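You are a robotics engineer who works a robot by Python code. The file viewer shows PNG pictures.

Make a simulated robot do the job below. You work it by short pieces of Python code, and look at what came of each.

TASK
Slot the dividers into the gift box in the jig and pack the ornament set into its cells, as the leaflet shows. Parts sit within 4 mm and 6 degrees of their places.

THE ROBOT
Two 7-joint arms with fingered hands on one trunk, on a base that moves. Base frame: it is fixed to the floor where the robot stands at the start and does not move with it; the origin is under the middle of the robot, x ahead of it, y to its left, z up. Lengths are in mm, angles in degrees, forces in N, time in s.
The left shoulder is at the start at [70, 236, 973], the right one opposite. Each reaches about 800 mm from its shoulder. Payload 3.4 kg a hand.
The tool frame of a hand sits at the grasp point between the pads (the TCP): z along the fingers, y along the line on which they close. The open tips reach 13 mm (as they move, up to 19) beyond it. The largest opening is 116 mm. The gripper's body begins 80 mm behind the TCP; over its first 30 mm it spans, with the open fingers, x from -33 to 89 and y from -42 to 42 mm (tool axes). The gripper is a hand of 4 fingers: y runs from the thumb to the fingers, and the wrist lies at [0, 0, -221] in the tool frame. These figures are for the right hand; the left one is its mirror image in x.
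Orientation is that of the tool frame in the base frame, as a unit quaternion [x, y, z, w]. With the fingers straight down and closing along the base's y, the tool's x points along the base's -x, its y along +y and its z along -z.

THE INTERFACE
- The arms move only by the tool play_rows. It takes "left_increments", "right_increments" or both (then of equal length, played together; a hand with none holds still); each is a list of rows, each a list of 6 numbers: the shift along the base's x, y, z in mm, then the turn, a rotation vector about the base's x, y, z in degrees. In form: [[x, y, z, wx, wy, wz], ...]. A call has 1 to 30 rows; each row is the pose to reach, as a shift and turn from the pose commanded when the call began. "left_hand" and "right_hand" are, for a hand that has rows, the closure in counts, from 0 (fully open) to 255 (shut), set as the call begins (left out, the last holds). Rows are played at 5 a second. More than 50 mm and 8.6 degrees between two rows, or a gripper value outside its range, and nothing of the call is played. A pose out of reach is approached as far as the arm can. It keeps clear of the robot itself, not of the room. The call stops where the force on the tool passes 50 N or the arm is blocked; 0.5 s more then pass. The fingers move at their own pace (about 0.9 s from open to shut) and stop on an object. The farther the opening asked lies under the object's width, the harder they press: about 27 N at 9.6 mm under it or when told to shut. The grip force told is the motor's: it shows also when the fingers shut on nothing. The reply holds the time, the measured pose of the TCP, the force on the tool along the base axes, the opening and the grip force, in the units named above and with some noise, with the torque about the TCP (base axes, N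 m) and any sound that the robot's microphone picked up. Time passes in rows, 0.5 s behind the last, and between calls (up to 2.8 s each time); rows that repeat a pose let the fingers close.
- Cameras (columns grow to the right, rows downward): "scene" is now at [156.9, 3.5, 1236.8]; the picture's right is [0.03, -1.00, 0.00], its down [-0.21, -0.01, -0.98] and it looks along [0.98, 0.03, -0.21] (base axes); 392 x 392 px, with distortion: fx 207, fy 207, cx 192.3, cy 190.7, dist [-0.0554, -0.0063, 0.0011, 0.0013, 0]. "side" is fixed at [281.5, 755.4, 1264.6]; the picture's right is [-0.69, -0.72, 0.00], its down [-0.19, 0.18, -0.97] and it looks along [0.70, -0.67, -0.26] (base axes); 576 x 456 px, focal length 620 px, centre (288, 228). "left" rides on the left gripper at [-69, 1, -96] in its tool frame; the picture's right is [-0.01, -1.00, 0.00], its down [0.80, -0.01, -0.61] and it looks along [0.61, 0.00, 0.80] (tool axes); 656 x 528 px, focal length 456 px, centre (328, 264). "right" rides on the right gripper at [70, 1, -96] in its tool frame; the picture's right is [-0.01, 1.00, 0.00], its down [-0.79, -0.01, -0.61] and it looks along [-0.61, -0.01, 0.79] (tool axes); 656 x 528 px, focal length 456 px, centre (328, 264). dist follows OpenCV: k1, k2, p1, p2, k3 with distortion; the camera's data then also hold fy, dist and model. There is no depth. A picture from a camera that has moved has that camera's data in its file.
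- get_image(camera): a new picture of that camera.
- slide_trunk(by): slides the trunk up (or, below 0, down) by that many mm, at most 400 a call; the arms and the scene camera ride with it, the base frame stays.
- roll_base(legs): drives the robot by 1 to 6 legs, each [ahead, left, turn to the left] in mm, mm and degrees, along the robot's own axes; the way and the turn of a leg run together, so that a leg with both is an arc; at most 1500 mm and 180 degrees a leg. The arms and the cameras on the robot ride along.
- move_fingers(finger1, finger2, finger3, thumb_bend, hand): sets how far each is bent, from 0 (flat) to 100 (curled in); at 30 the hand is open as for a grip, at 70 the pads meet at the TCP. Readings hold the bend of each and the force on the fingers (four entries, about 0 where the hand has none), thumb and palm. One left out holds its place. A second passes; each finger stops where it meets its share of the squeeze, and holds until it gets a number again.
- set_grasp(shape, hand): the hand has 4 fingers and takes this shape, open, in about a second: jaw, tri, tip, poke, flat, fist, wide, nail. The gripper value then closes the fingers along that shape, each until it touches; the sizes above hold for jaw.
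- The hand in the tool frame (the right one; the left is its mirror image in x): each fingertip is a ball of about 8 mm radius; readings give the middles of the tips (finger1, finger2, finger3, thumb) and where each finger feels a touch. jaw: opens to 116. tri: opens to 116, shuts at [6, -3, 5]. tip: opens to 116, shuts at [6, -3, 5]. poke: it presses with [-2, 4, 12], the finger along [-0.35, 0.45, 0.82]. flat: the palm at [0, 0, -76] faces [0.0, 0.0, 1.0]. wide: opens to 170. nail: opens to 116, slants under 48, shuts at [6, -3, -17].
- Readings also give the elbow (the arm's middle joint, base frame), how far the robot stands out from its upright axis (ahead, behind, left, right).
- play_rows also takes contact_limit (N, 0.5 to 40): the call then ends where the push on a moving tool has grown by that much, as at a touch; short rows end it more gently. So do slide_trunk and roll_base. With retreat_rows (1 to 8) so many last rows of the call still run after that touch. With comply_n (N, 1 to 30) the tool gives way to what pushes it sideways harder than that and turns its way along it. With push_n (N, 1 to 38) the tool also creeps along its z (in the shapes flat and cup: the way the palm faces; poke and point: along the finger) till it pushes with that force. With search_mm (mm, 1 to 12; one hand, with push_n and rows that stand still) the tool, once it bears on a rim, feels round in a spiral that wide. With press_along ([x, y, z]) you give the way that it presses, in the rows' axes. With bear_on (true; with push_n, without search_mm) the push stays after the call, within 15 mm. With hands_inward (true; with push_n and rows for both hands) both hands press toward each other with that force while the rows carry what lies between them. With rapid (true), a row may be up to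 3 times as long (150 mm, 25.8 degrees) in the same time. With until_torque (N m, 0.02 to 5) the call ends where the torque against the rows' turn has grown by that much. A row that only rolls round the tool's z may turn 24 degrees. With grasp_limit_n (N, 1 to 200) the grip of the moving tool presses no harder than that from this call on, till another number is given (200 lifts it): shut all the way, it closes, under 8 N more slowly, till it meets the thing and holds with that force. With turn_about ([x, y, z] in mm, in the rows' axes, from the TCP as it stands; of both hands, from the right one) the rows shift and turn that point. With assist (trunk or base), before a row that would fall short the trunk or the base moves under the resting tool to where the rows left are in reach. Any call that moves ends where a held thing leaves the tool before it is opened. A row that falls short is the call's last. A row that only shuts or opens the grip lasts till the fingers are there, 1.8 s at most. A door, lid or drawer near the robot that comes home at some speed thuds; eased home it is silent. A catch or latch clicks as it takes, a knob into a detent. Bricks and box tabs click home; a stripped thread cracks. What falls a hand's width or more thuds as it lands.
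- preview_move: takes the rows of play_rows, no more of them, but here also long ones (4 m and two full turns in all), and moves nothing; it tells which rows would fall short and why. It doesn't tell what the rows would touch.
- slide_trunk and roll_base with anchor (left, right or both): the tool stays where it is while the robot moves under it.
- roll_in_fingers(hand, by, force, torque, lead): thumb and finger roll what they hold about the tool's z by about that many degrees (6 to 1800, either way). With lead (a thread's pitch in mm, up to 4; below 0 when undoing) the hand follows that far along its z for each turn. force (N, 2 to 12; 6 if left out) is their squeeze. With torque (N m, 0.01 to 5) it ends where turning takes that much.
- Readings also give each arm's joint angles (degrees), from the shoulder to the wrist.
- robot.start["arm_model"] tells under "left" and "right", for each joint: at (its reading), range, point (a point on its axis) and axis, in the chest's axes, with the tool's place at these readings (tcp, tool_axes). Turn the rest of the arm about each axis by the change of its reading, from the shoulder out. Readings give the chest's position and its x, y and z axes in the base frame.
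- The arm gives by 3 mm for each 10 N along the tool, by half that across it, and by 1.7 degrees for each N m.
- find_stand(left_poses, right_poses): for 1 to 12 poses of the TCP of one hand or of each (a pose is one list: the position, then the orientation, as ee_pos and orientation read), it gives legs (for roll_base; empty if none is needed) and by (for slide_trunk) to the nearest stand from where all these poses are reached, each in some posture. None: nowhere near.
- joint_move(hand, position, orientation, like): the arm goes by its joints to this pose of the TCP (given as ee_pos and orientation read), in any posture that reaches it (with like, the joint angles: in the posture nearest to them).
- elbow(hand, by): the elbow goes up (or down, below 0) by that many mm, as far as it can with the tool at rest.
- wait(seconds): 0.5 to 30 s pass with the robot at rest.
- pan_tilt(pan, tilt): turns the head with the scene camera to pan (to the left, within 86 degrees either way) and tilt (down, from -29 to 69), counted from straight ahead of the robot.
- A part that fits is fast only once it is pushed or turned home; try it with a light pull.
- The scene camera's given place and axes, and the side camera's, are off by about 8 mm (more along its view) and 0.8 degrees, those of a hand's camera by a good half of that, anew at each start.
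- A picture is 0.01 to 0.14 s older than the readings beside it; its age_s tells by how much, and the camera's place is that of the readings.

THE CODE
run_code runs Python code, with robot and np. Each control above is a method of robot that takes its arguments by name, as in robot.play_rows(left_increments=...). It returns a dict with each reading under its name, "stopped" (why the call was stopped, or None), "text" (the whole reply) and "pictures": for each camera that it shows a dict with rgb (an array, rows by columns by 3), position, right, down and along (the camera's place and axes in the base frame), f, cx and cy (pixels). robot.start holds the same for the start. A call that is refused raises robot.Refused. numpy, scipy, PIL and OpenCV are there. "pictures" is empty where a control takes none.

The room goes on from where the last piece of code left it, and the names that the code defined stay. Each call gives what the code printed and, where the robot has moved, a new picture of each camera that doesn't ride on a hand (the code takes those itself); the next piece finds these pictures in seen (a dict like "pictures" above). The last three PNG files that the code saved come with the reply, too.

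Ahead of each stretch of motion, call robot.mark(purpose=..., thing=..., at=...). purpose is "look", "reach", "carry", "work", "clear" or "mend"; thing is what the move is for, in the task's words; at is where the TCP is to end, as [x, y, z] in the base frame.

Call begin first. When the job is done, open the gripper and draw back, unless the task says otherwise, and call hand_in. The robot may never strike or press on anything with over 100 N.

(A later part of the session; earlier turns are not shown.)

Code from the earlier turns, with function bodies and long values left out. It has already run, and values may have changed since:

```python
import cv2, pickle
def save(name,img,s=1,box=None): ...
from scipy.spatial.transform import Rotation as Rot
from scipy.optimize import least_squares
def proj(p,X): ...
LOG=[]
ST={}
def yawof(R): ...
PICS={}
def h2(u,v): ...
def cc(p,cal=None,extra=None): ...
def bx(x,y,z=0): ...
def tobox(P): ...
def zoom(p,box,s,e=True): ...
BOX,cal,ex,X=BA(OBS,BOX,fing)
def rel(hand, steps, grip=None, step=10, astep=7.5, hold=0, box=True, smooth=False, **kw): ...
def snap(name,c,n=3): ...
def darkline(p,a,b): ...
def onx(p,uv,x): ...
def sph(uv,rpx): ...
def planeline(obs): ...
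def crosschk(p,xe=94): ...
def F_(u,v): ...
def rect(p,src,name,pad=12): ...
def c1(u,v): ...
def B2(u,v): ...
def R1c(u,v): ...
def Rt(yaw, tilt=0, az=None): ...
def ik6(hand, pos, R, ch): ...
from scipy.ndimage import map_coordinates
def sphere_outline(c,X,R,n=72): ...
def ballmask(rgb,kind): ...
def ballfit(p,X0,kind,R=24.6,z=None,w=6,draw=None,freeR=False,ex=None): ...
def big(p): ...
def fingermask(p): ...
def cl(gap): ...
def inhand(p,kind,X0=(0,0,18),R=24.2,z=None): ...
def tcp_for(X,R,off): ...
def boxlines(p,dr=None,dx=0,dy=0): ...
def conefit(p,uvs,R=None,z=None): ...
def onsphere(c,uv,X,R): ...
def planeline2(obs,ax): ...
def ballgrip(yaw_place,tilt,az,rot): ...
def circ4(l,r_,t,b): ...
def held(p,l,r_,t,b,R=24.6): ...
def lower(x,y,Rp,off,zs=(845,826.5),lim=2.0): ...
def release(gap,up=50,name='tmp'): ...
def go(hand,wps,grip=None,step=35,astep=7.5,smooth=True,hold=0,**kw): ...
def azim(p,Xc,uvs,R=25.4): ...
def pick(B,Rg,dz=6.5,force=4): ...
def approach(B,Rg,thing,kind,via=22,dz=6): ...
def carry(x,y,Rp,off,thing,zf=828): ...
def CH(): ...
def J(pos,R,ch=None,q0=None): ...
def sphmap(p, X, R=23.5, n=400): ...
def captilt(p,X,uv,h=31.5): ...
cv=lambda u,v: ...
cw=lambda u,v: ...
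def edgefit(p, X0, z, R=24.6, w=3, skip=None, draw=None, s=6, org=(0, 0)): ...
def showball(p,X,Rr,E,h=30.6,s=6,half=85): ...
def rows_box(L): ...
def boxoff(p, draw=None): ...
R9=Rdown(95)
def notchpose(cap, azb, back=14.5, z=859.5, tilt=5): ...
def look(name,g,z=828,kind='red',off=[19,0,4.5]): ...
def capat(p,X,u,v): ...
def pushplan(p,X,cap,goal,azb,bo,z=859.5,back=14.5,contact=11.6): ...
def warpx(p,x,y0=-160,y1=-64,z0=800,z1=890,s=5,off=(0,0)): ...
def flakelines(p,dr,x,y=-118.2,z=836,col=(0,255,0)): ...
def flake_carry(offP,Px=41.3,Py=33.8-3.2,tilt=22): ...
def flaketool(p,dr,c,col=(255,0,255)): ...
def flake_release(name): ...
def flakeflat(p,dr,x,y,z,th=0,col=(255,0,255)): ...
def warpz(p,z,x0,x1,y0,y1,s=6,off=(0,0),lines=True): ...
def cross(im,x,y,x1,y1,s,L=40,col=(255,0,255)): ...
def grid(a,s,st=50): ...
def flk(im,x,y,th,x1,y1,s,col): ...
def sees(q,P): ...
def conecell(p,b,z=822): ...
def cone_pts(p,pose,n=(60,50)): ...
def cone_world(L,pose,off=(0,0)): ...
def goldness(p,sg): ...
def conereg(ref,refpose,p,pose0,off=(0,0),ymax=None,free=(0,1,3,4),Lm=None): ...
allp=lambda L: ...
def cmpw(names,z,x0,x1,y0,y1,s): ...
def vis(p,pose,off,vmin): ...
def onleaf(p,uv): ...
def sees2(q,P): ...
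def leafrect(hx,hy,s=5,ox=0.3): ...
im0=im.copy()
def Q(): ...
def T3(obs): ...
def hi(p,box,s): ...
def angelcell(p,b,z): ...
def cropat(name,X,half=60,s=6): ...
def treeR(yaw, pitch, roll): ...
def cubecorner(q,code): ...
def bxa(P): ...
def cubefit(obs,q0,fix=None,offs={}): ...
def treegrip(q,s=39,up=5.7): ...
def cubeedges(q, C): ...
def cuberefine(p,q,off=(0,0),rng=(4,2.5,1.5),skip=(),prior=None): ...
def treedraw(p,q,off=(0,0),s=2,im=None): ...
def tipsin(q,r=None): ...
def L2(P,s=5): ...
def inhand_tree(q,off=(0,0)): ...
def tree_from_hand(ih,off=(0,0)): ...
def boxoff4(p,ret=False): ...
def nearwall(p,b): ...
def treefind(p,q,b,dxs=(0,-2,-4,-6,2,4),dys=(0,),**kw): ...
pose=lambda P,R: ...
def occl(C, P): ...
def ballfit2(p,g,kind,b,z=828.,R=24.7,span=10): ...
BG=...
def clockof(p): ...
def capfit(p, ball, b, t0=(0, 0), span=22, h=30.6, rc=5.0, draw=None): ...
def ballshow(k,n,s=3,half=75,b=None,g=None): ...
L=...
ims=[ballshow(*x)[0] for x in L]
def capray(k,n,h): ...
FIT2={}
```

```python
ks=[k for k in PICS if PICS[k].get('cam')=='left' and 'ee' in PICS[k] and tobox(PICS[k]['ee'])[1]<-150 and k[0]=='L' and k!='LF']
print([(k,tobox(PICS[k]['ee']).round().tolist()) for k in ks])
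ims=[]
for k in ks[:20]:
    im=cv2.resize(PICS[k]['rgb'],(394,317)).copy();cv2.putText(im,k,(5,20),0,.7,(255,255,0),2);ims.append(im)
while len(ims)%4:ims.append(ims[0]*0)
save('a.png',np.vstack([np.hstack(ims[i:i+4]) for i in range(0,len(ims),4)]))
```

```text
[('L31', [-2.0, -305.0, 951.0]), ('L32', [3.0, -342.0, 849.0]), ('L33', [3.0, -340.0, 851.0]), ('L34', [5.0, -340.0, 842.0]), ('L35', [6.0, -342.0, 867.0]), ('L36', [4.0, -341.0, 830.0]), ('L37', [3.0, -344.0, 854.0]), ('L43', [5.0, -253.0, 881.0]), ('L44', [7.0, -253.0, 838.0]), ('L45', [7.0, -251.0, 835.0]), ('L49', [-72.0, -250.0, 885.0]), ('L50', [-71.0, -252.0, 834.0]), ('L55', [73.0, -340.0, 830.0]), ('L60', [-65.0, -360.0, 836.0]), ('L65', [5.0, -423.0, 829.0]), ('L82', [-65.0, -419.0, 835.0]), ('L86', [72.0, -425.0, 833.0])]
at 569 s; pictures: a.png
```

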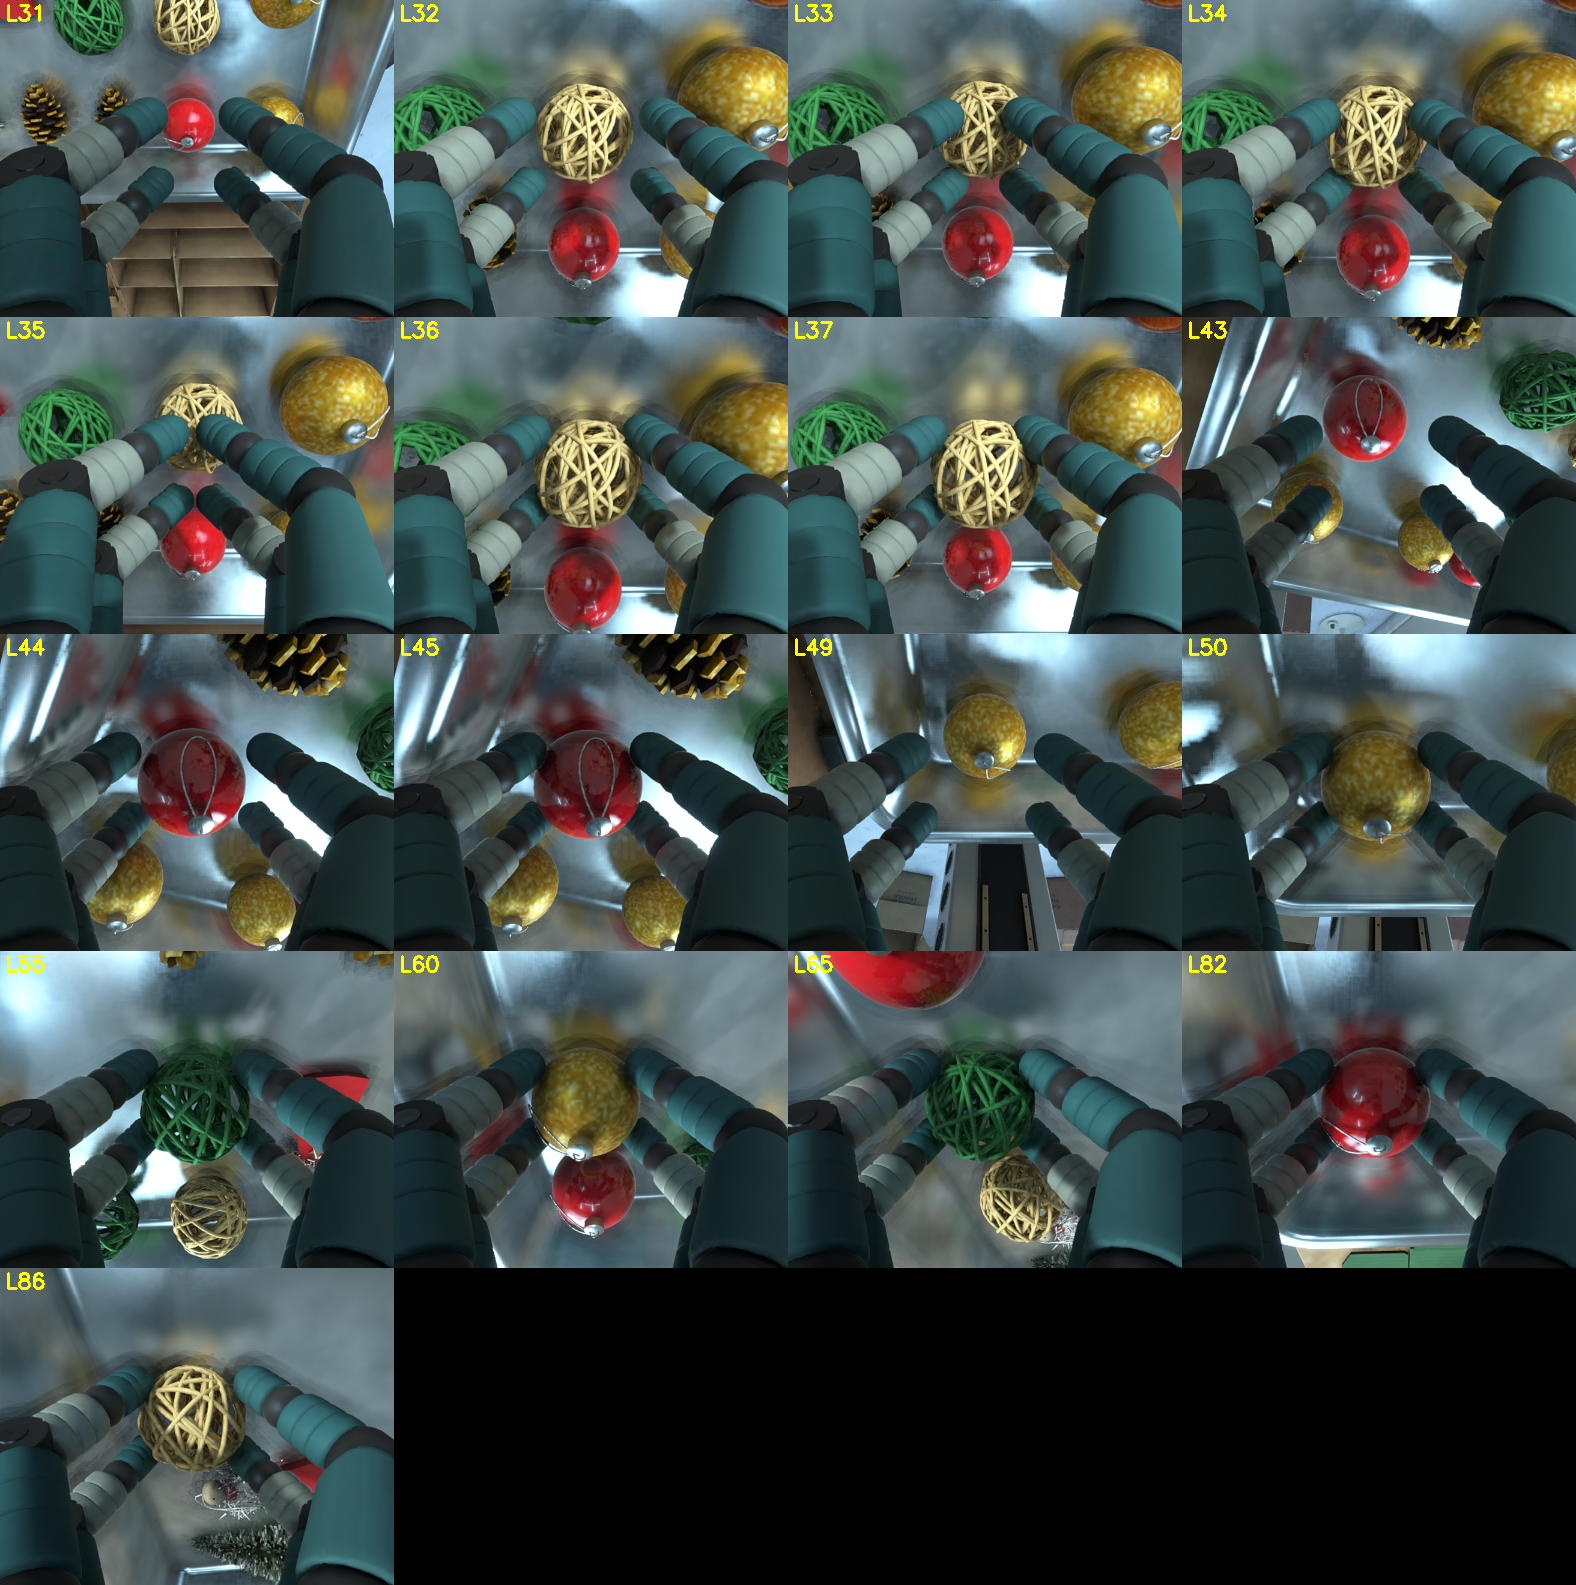

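```python
ims=[]
for kind,g,ks in [('red',(5,-253),['L31','L32','L34','L37','L43','L44','L45']),('gold',(-66,-358),['L32','L35','L37','L60','L43']),('gold',(-72,-251),['L49','L50','L44']),('red',(-65,-419),['L60','L82'])]:
    for k in ks:
        p=PICS[k];f_=ballfit2(p,g,kind,np.zeros(3),span=7)
        if f_ is None:continue
        out=[capfit(p,f_[0],np.zeros(3),h=hh,span=12) for hh in(30.6,29.5,28.5,27.5)];C=tobox(cc(p)['position'])
        print(kind,k,'tan',((np.r_[f_[0][:2]]-C[:2])/(C[2]-857)).round(2),f_[0].round(1),[(o[0].tolist(),round(float(o[1]),1)) for o in out])
        X=bx(*f_[0][:2],828);im,o=showball(p,X,24.7,sphere_outline(cc(p),X,f_[0][2],60),s=1.6,half=110,h=28.5);cv2.polylines(im,[np.int32((out[1][2]-o+.5)*1.6)],True,(255,0,255),1);cv2.putText(im,k,(5,20),0,.6,(255,255,0),2);ims.append(im)
while len(ims)%5:ims.append(ims[0]*0)
save('a.png',np.vstack([np.hstack(ims[i:i+5]) for i in range(0,len(ims),5)]))
```

```text
red L31 tan [0.1 0.7] [   6.6 -252.2   24.7] [([-0.5, -2.75], 7.3), ([-0.5, -1.5], 7.2), ([-0.25, -0.25], 7.0), ([-0.25, 1.0], 6.9)]
red L32 tan [0.1 1.9] [   7.4 -250.9   24.5] [([-0.5, -7.0], 5.8), ([-0.5, -4.25], 5.5), ([-0.25, -2.0], 5.2), ([-0.25, 1.0], 4.7)]
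red L34 tan [0. 2.] [   6.7 -249.1   24.6] [([-0.5, -6.75], 3.7), ([-0.25, -4.5], 3.9), ([-0.5, -1.5], 4.0), ([-0.5, 1.5], 3.9)]
red L37 tan [0.1 1.8] [   7.3 -252.    24.8] [([-0.5, -5.0], 6.1), ([-0.25, -2.25], 5.7), ([-0.25, 0.25], 5.6), ([-0.25, 3.25], 5.1)]
red L43 tan [-0.5 -0.4] [   5.9 -253.    25. ] [([1.75, 1.25], 6.1), ([0.75, 0.5], 6.0), ([1.25, -11.5], 5.8), ([0.0, -13.25], 6.2)]
red L44 tan [-0.7 -0.7] [   4.3 -254.7   24.4] [([9.5, -0.25], 5.0), ([9.0, -2.25], 5.4), ([7.75, -3.75], 5.6), ([7.0, -5.75], 5.6)]
red L45 tan [-0.8 -0.7] [   5.4 -253.3   24.3] [([9.5, 1.0], 5.0), ([8.25, -0.5], 5.5), ([7.75, -2.75], 6.1), ([6.25, -4.5], 6.3)]
gold L32 tan [-0.8  0.6] [ -64.9 -357.    24.5] [([6.25, -2.5], 6.0), ([1.5, -1.75], 6.6), ([3.0, 0.25], 6.9), ([1.25, 1.75], 7.4)]
gold L35 tan [-0.7  0.5] [ -64.8 -356.5   24.8] [([1.0, -2.5], 6.6), ([2.5, -1.25], 6.5), ([1.0, -0.25], 6.9), ([-0.5, 1.0], 7.0)]
gold L37 tan [-0.7  0.6] [ -65.  -357.3   24.2] [([3.25, -2.75], 6.1), ([4.25, -0.25], 6.2), ([3.0, 1.0], 6.5), ([1.75, 1.75], 6.8)]
gold L60 tan [-0.1 -1. ] [ -66.  -363.    24.6] [([-4.5, -1.25], 7.6), ([-5.75, -4.25], 7.6), ([-6.75, -7.5], 7.4), ([-7.75, -12.25], 7.0)]
gold L43 tan [-1.1 -1.3] [ -67.1 -360.    24.3] [([5.25, 5.25], 7.5), ([3.75, 3.0], 7.3), ([1.75, 1.5], 6.8), ([0.5, -1.0], 6.4)]
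gold L49 tan [-0.6  0. ] [ -71.7 -251.7   24.7] [([2.5, 0.25], 6.8), ([1.5, 0.25], 6.8), ([0.5, 0.0], 6.7), ([-0.75, 0.0], 6.7)]
gold L50 tan [-1.  0.] [ -72.8 -252.6   24.6] [([5.5, -2.0], 7.1), ([4.75, -2.0], 6.7), ([2.75, -2.25], 6.7), ([1.0, -1.25], 6.7)]
gold L44 tan [-1.8 -0.7] [ -74.2 -254.2   24.6] [([5.25, 2.25], 6.7), ([3.0, 1.25], 6.9), ([0.25, 0.5], 6.8), ([-2.5, -0.75], 6.5)]
red L60 tan [-0.1 -1.8] [ -68.6 -425.6   24.4] [([1.25, 8.0], 6.4), ([1.25, 6.25], 7.3), ([1.0, 3.25], 7.8), ([0.0, 0.25], 6.7)]
red L82 tan [-0.1 -1. ] [ -65.4 -422.1   24.5] [([3.75, 6.25], 6.6), ([3.75, 4.5], 6.7), ([3.75, 2.75], 6.3), ([3.75, 0.25], 5.6)]
at 569 s; pictures: a.png
```

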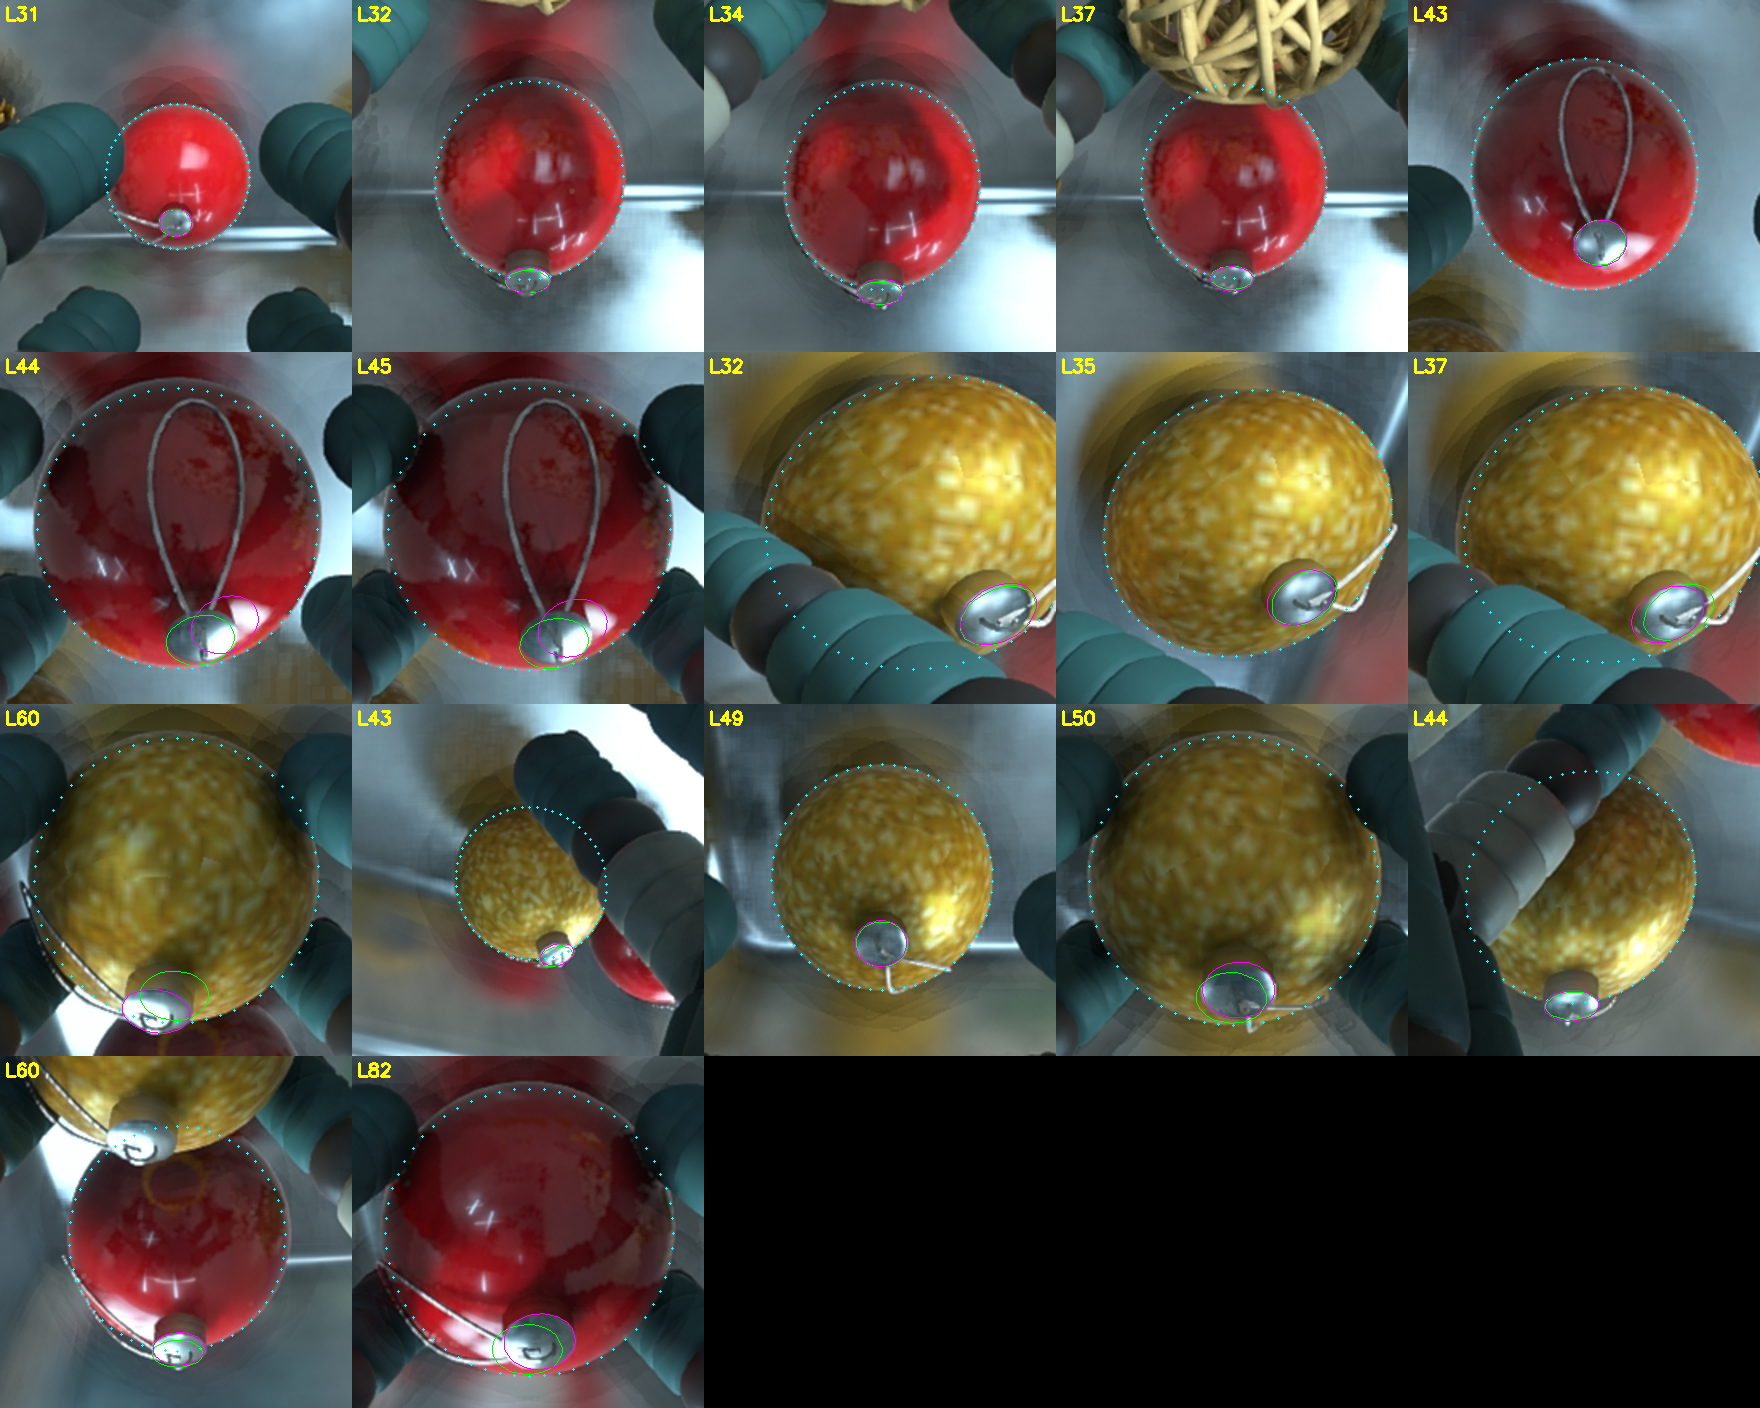

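```python
HC=28.3
WG={'greenR':(-26.5,-111.3),'strawR':(81.5,-111.3),'strawL':(-80.5,111.3),'greenL':(27.5,111.3)}
def getb(p):
    bo=boxoff(p);b=bo[0].copy() if bo else np.array([1,-2.7,0.])
    if not bo or bo[2]<3:b[0]=1.0
    return b
def wshow(k,n,s=3,half=80,R=24.8,d=(0,0)):
    p=PICS[k];b=getb(p);X=bx(WG[n][0]+b[0]+d[0],WG[n][1]+b[1]+d[1],828);c=cc(p);q=proj(c,X)
    x0=int(np.clip(q[0]-half,0,656-2*half));y0=int(np.clip(q[1]-half,0,528-2*half));im=np.array(zoom(p,(x0,y0,x0+2*half,y0+2*half),s,True)).copy()
    for r_,col in((R,(255,0,255)),(R+4,(255,255,0))):
        for e in sphere_outline(c,X,r_,72):cv2.circle(im,tuple(map(int,(e-[x0,y0]+.5)*s)),1,col,-1)
    cv2.putText(im,k+' '+n,(5,20),0,.6,(255,255,0),2);return im
L=[('T14','greenR'),('A25','greenR'),('K17','strawR'),('K10','strawR'),('T21','strawL'),('T19','strawL'),('F25','greenL'),('T20','greenL')]
ims=[wshow(*x) for x in L]
save('a.png',np.vstack([np.hstack(ims[i:i+4]) for i in(0,4)]))
```

```text
at 569 s; pictures: a.png
```

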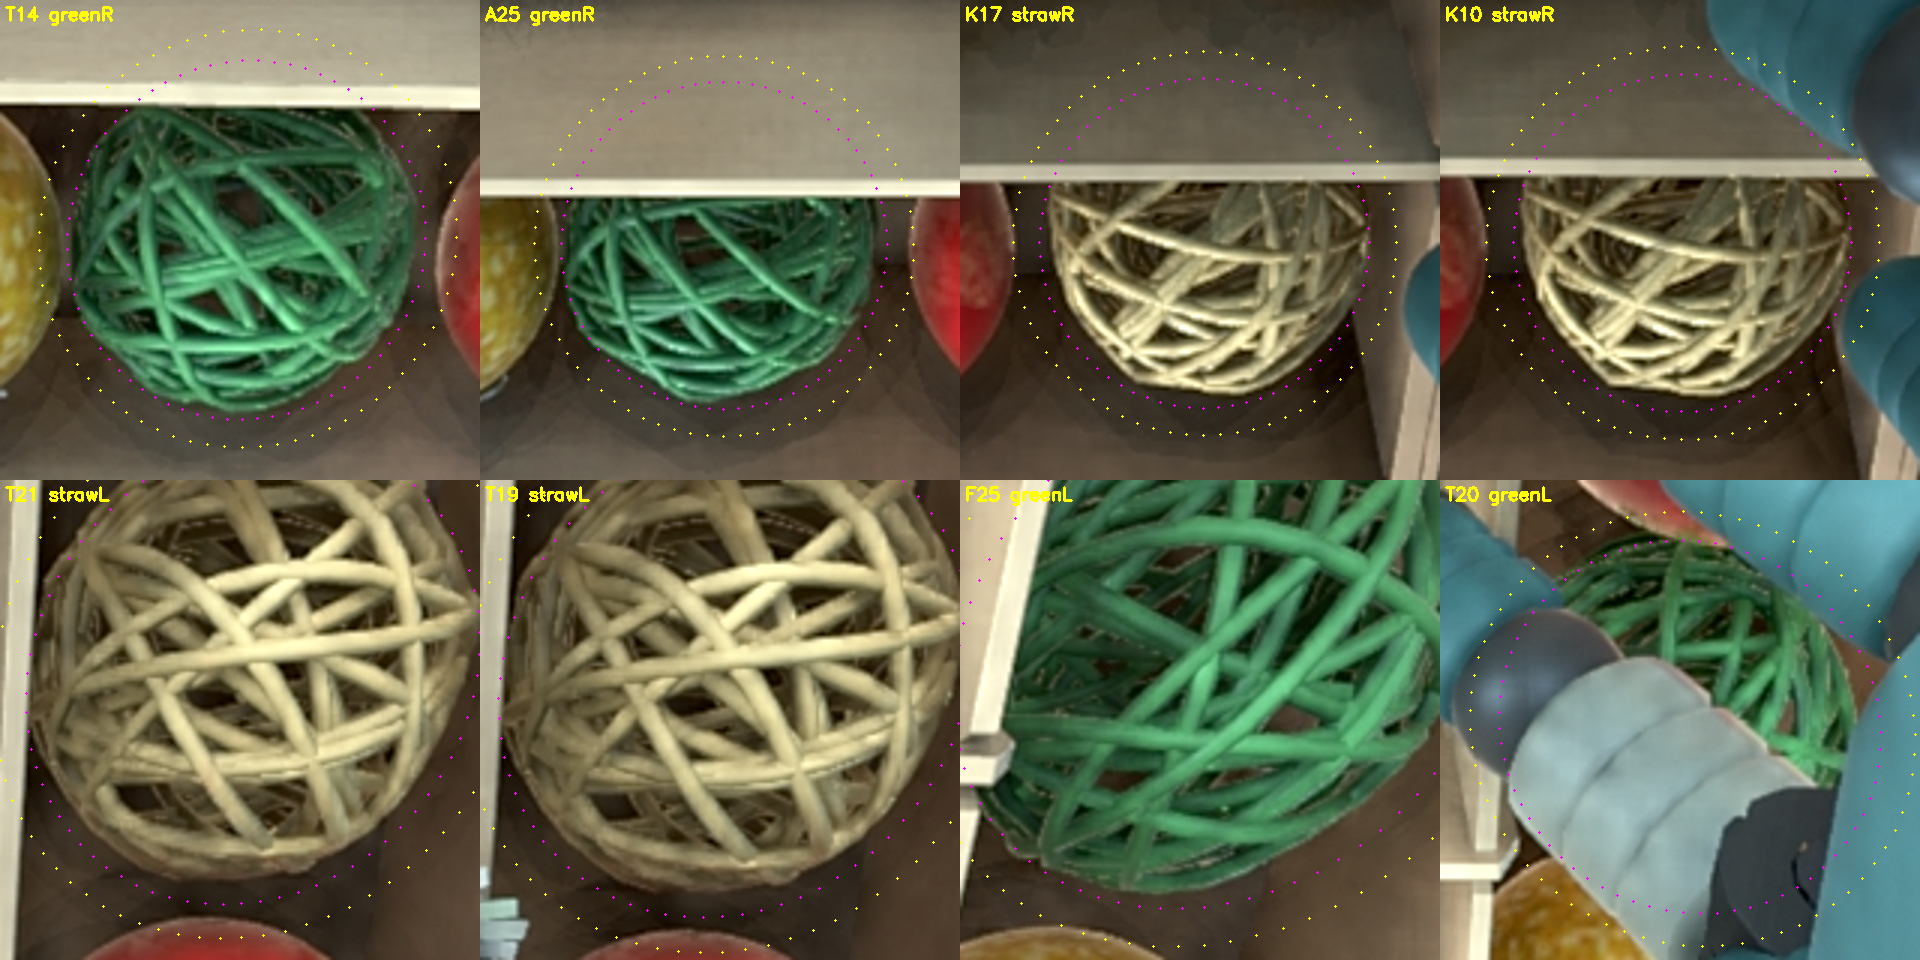

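```python
im=im0.copy();g=cv2.GaussianBlur(im0.astype(np.float32),(0,0),1.5)
def leafcirc(x,y,R=24.8):
    th=np.linspace(0,2*np.pi,72,endpoint=False);c=np.array([x,y],float)
    for it in range(3):
        pts=[]
        for a in th:
            rs=np.arange(R-2.5,R+2.5,.1);P=c+rs[:,None]*[np.cos(a),np.sin(a)];uv=L2(P);v=map_coordinates(g.sum(2),[uv[:,1],uv[:,0]],order=1);pts.append(P[np.argmin(v)])
        pts=np.array(pts);s=least_squares(lambda q:np.linalg.norm(pts-q[:2],axis=1)-q[2],[*c,R],loss='cauchy',f_scale=.3);c=s.x[:2];R=s.x[2]
    return c,R
for y in(111.3,-111.3):
    for x in(-80.5,-26.5,27.5,81.5):
        c,R=leafcirc(x-.8,y-1.2*(y>0)-1.2*(y<0));print(c.round(1),round(R,1));cv2.circle(im,tuple(map(int,L2(c)[0])),int(R*5),(255,0,255),1)
def prof(y0,y1,x0,x1):
    xs=np.arange(x0,x1,.4);return [(round(x,1),int(np.mean([map_coordinates(g.sum(2),L2([[x,y]])[0][::-1,None],order=1)[0] for y in np.linspace(y0,y1,12)]))) for x in xs]
print(prof(-70,-25,-117,-104));print(prof(0,70,104,117));print(prof(0,70,26,35))
save('a.png',im)
```

```text
[-82. 111.] 25.3
[-27.6 111.4] 23.9
[ 26.8 111.6] 24.4
[ 81.2 111.8] 24.8
[ -81.8 -113.9] 24.8
[ -27.4 -113.6] 24.3
[  27.2 -113.3] 24.0
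[  81.6 -113.4] 25.4
[(np.float64(-117.0), 687), (np.float64(-116.6), 639), (np.float64(-116.2), 575), (np.float64(-115.8), 501), (np.float64(-115.4), 430), (np.float64(-115.0), 372), (np.float64(-114.6), 336), (np.float64(-114.2), 325), (np.float64(-113.8), 333), (np.float64(-113.4), 353), (np.float64(-113.0), 376), (np.float64(-112.6), 397), (np.float64(-112.2), 412), (np.float64(-111.8), 420), (np.float64(-111.4), 419), (np.float64(-111.0), 407), (np.float64(-110.6), 384), (np.float64(-110.2), 349), (np.float64(-109.8), 306), (np.float64(-109.4), 262), (np.float64(-109.0), 226), (np.float64(-108.6), 207), (np.float64(-108.2), 208), (np.float64(-107.8), 226), (np.float64(-107.4), 255), (np.float64(-107.0), 286), (np.float64(-106.6), 311), (np.float64(-106.2), 327), (np.float64(-105.8), 334), (np.float64(-105.4), 334), (np.float64(-105.0), 330), (np.float64(-104.6), 326), (np.float64(-104.2), 323)]
[(np.float64(104.0), 264), (np.float64(104.4), 266), (np.float64(104.8), 268), (np.float64(105.2), 271), (np.float64(105.6), 274), (np.float64(106.0), 277), (np.float64(106.4), 275), (np.float64(106.8), 263), (np.float64(107.2), 242), (np.float64(107.6), 213), (np.float64(108.0), 186), (np.float64(108.4), 172), (np.float64(108.8), 179), (np.float64(109.2), 206), (np.float64(109.6), 247), (np.float64(110.0), 289), (np.float64(110.4), 323), (np.float64(110.8), 344), (np.float64(111.2), 353), (np.float64(111.6), 354), (np.float64(112.0), 351), (np.float64(112.4), 347), (np.float64(112.8), 340), (np.float64(113.2), 327), (np.float64(113.6), 308), (np.float64(114.0), 286), (np.float64(114.4), 274), (np.float64(114.8), 283), (np.float64(115.2), 319), (np.float64(115.6), 380), (np.float64(116.0), 456), (np.float64(116.4), 532), (np.float64(116.8), 593)]
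[(np.float64(26.0), 277), (np.float64(26.4), 276), (np.float64(26.8), 269), (np.float64(27.2), 253), (np.float64(27.6), 234), (np.float64(28.0), 218), (np.float64(28.4), 214), (np.float64(28.8), 225), (np.float64(29.2), 246), (np.float64(29.6), 266), (np.float64(30.0), 277), (np.float64(30.4), 273), (np.float64(30.8), 256), (np.float64(31.2), 234), (np.float64(31.6), 218), (np.float64(32.0), 215), (np.float64(32.4), 225), (np.float64(32.8), 243), (np.float64(33.2), 261), (np.float64(33.6), 272), (np.float64(34.0), 276), (np.float64(34.4), 275), (np.float64(34.8), 272)]
at 569 s; pictures: a.png
```

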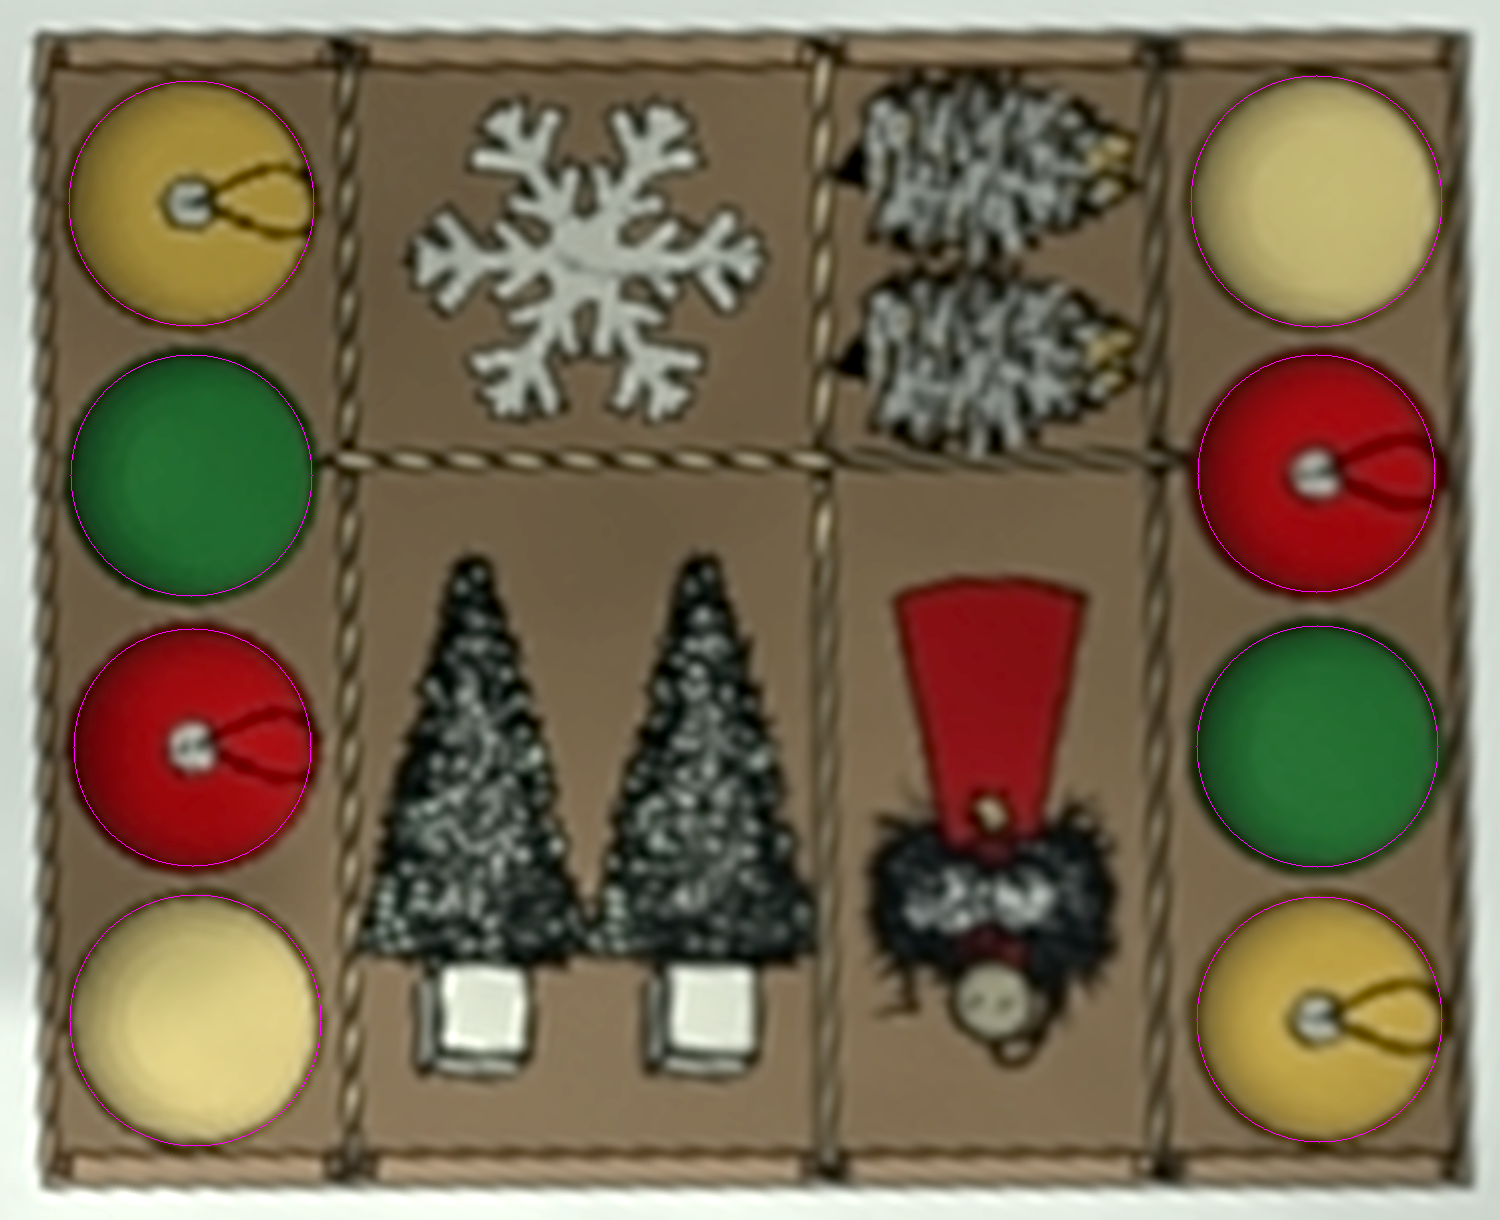

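```python
BG={'goldR':((-81.2,-111.2),'gold'),'redR':((27.6,-111.2),'red'),'redL':((-26.8,112.2),'red'),'goldL':((82.0,112.2),'gold')}
of=np.array([0.3,-3.3,0])
A=np.array([-74.3,36.0,834.0])+of
robot.mark(purpose='mend',thing='tree',at=bx(*(A+[-9,0,0])).tolist())
r=go('left',[(bx(*(A+[6,2,60])),Rt(115,2,5),30),(bx(*(A+[0,0,42])),R9,20),(bx(*(A+[0,0,20])),R9,10)],grip=0)
p=snap('T22','left',4);b=boxoff(p);print(b);b=b[0]
ql=treefind(p,np.array([-77.4,56.9,825.5,-1.9,12.5,12,18.6,18.3]),b,dxs=(0,-2,2),dys=(0,-1.5,1.5))
qr=treefind(p,np.array([-80.5,11.2,825.5,2,12.5,12,18.6,18.3]),b,dxs=(0,-2,2),dys=(0,))
t,R=ST['left'];print([ (tobox(t+R.apply(x))-[*b[:2],0]).round(1) for x in r['left_fingertips']])
save('a.png',treedraw(p,qr,off=b,im=treedraw(p,ql,off=b)));save('b.png',nearwall(p,b))
```

```text
t 572.2 stop None pos [930.2, 221.8, 854.3] yaw 94.94 z [-0.004, -0.007, -1.0] F [-0.4, 0.4, -0.5] M [-0.01, 0.01, -0.02] gap 115.6 gf 0.1 q [40.9, 118.2, -96.0, 110.7, -82.0, 35.9, 7.0]
    ["left joints allow a turn about the tool's z of: [180.0, -280.0]"]
(array([ 0. , -3.2, -0.1]), 33, 0)
[-77.1  58.7 828.3  -1.4  12.   16.9  18.6  18.3] 111 0.21
[-79.9  10.7 825.3   3.4  10.6  10.9  18.6  18.3] 57 0.26
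[array([-139.5,   57.2,  850. ]), array([-140.9,   19.2,  849.7]), array([ -9.6,  18.1, 849.4]), array([ -8.4,  56.1, 849.7])]
at 572 s; pictures: scene, side, a.png, b.png
```

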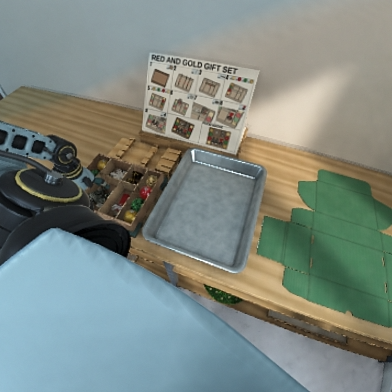

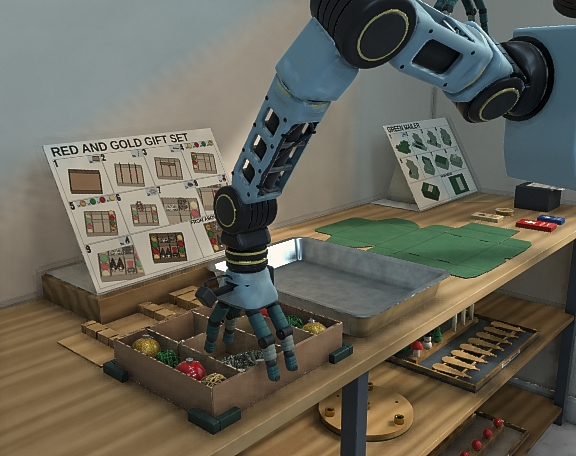

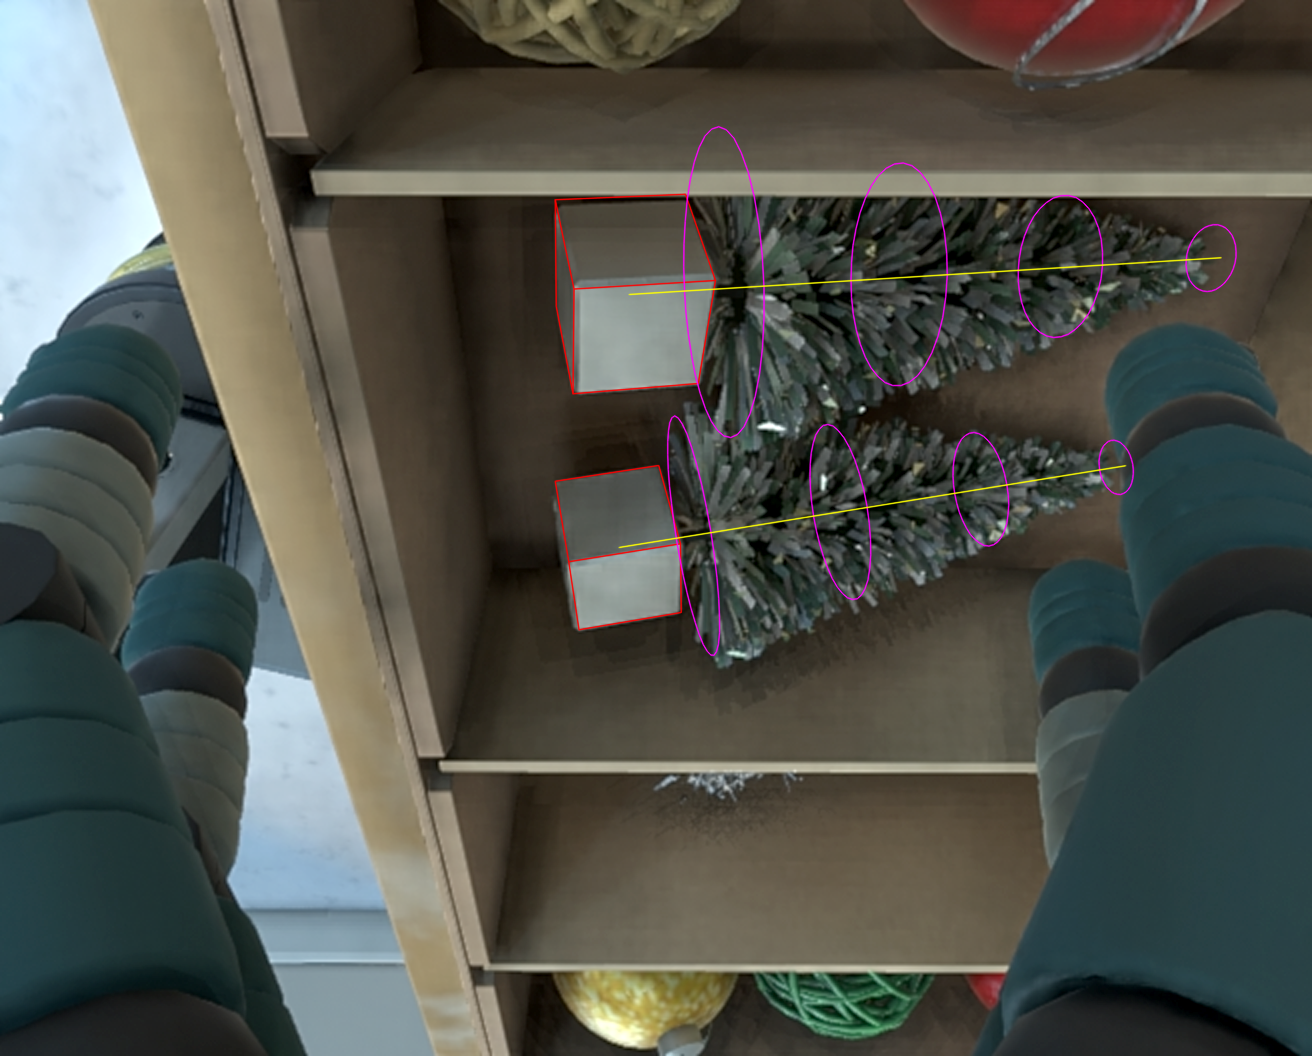

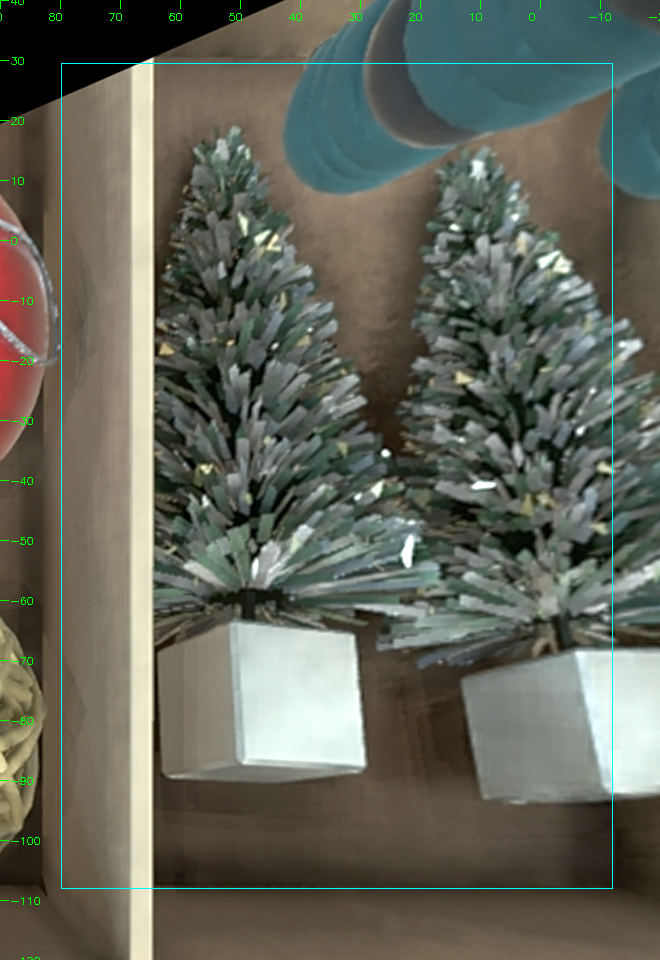

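```python
r=rel('left',[(0,-1.8,-8),(0,-1.8,-19.8)],step=6,contact_limit=1.5)
p=snap('T23','left',3);b=boxoff(p);print(b);b=b[0]
t,R=ST['left'];tz=[ (tobox(t+R.apply(x))-[*b[:2],0]).round(1) for x in r['left_fingertips']];print(tz)
qr=treefind(p,qr,b,dxs=(0,-2,2));ql=treefind(p,ql,b,dxs=(0,-2,2))
th=tz[3];xc=ql[0]+63-2.2*(th[2]-829.3);dx=xc-2.9-th[0];print(xc,dx)
if r['stopped'] is None and abs(th[1]-54.3)<2 and abs(th[2]-829.3)<2:
    r=rel('left',[(dx,float(np.clip(54.2-th[1],-1,1)),0)],step=1.8,contact_limit=2.5)
    p=snap('T24','left',3);b=boxoff(p);print(b);b=b[0]
    t,R=ST['left'];tz=[ (tobox(t+R.apply(x))-[*b[:2],0]).round(1) for x in r['left_fingertips']];print(tz,r['left_finger forces'])
    qr=treefind(p,qr,b,dxs=(0,-2,2));ql=treefind(p,ql,b,dxs=(0,-2,-4))
save('a.png',treedraw(p,qr,off=b,im=treedraw(p,ql,off=b)));save('b.png',nearwall(p,b))
```

```text
t 573.6 stop None pos [929.2, 220.4, 832.2] yaw 94.94 z [-0.001, -0.007, -1.0] F [0.1, 0.3, 0.6] M [0.06, -0.06, 0.0] gap 115.6 gf 0.1 q [42.5, 114.4, -99.7, 108.2, -84.5, 33.6, 8.9]
    ["left joints allow a turn about the tool's z of: [180.0, -160.0]"]
   box [-74.7  33.1 832.2]
(array([ 0. , -3.6, -0. ]), 27, 0)
[array([-139.8,   56.3,  828.1]), array([-141.3,   18.3,  827.8]), array([-10. ,  17.2, 827.7]), array([ -8.7,  55.2, 828.1])]
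[-80.4  10.7 824.6   3.8  10.2  10.8  18.6  18.3] 69 0.27
[-76.9  58.5 826.7  -1.9  12.   16.3  18.6  18.3] 88 0.24
-11.261885744545987 -5.461885744545988
t 574.8 stop None pos [925.6, 219.4, 833.0] yaw 94.94 z [-0.001, -0.007, -1.0] F [0.8, 0.2, 0.1] M [0.03, 0.03, 0.02] gap 114.7 gf 0.1 q [42.1, 115.0, -99.9, 109.1, -85.1, 33.1, 9.5]
    ["left joints allow a turn about the tool's z of: [180.0, -160.0]"]
   box [-78.4  32.4 833. ]
(array([ 0. , -3.9, -0. ]), 27, 0)
[array([-144.1,   55.4,  828.8]), array([-145.5,   17.4,  828.4]), array([-13.3,  16.7, 828.7]), array([-12.7,  54.4, 829.4])] [0.1, 0.0, 0.0, 0.0, 0.1, 0.0]
[-80.7  11.3 824.8   3.3  10.2  10.9  18.6  18.3] 62 0.23
[-80.4  57.1 824.3  -3.2  14.4  14.2  18.6  18.3] 115 0.36
at 575 s; pictures: scene, side, a.png, b.png
```

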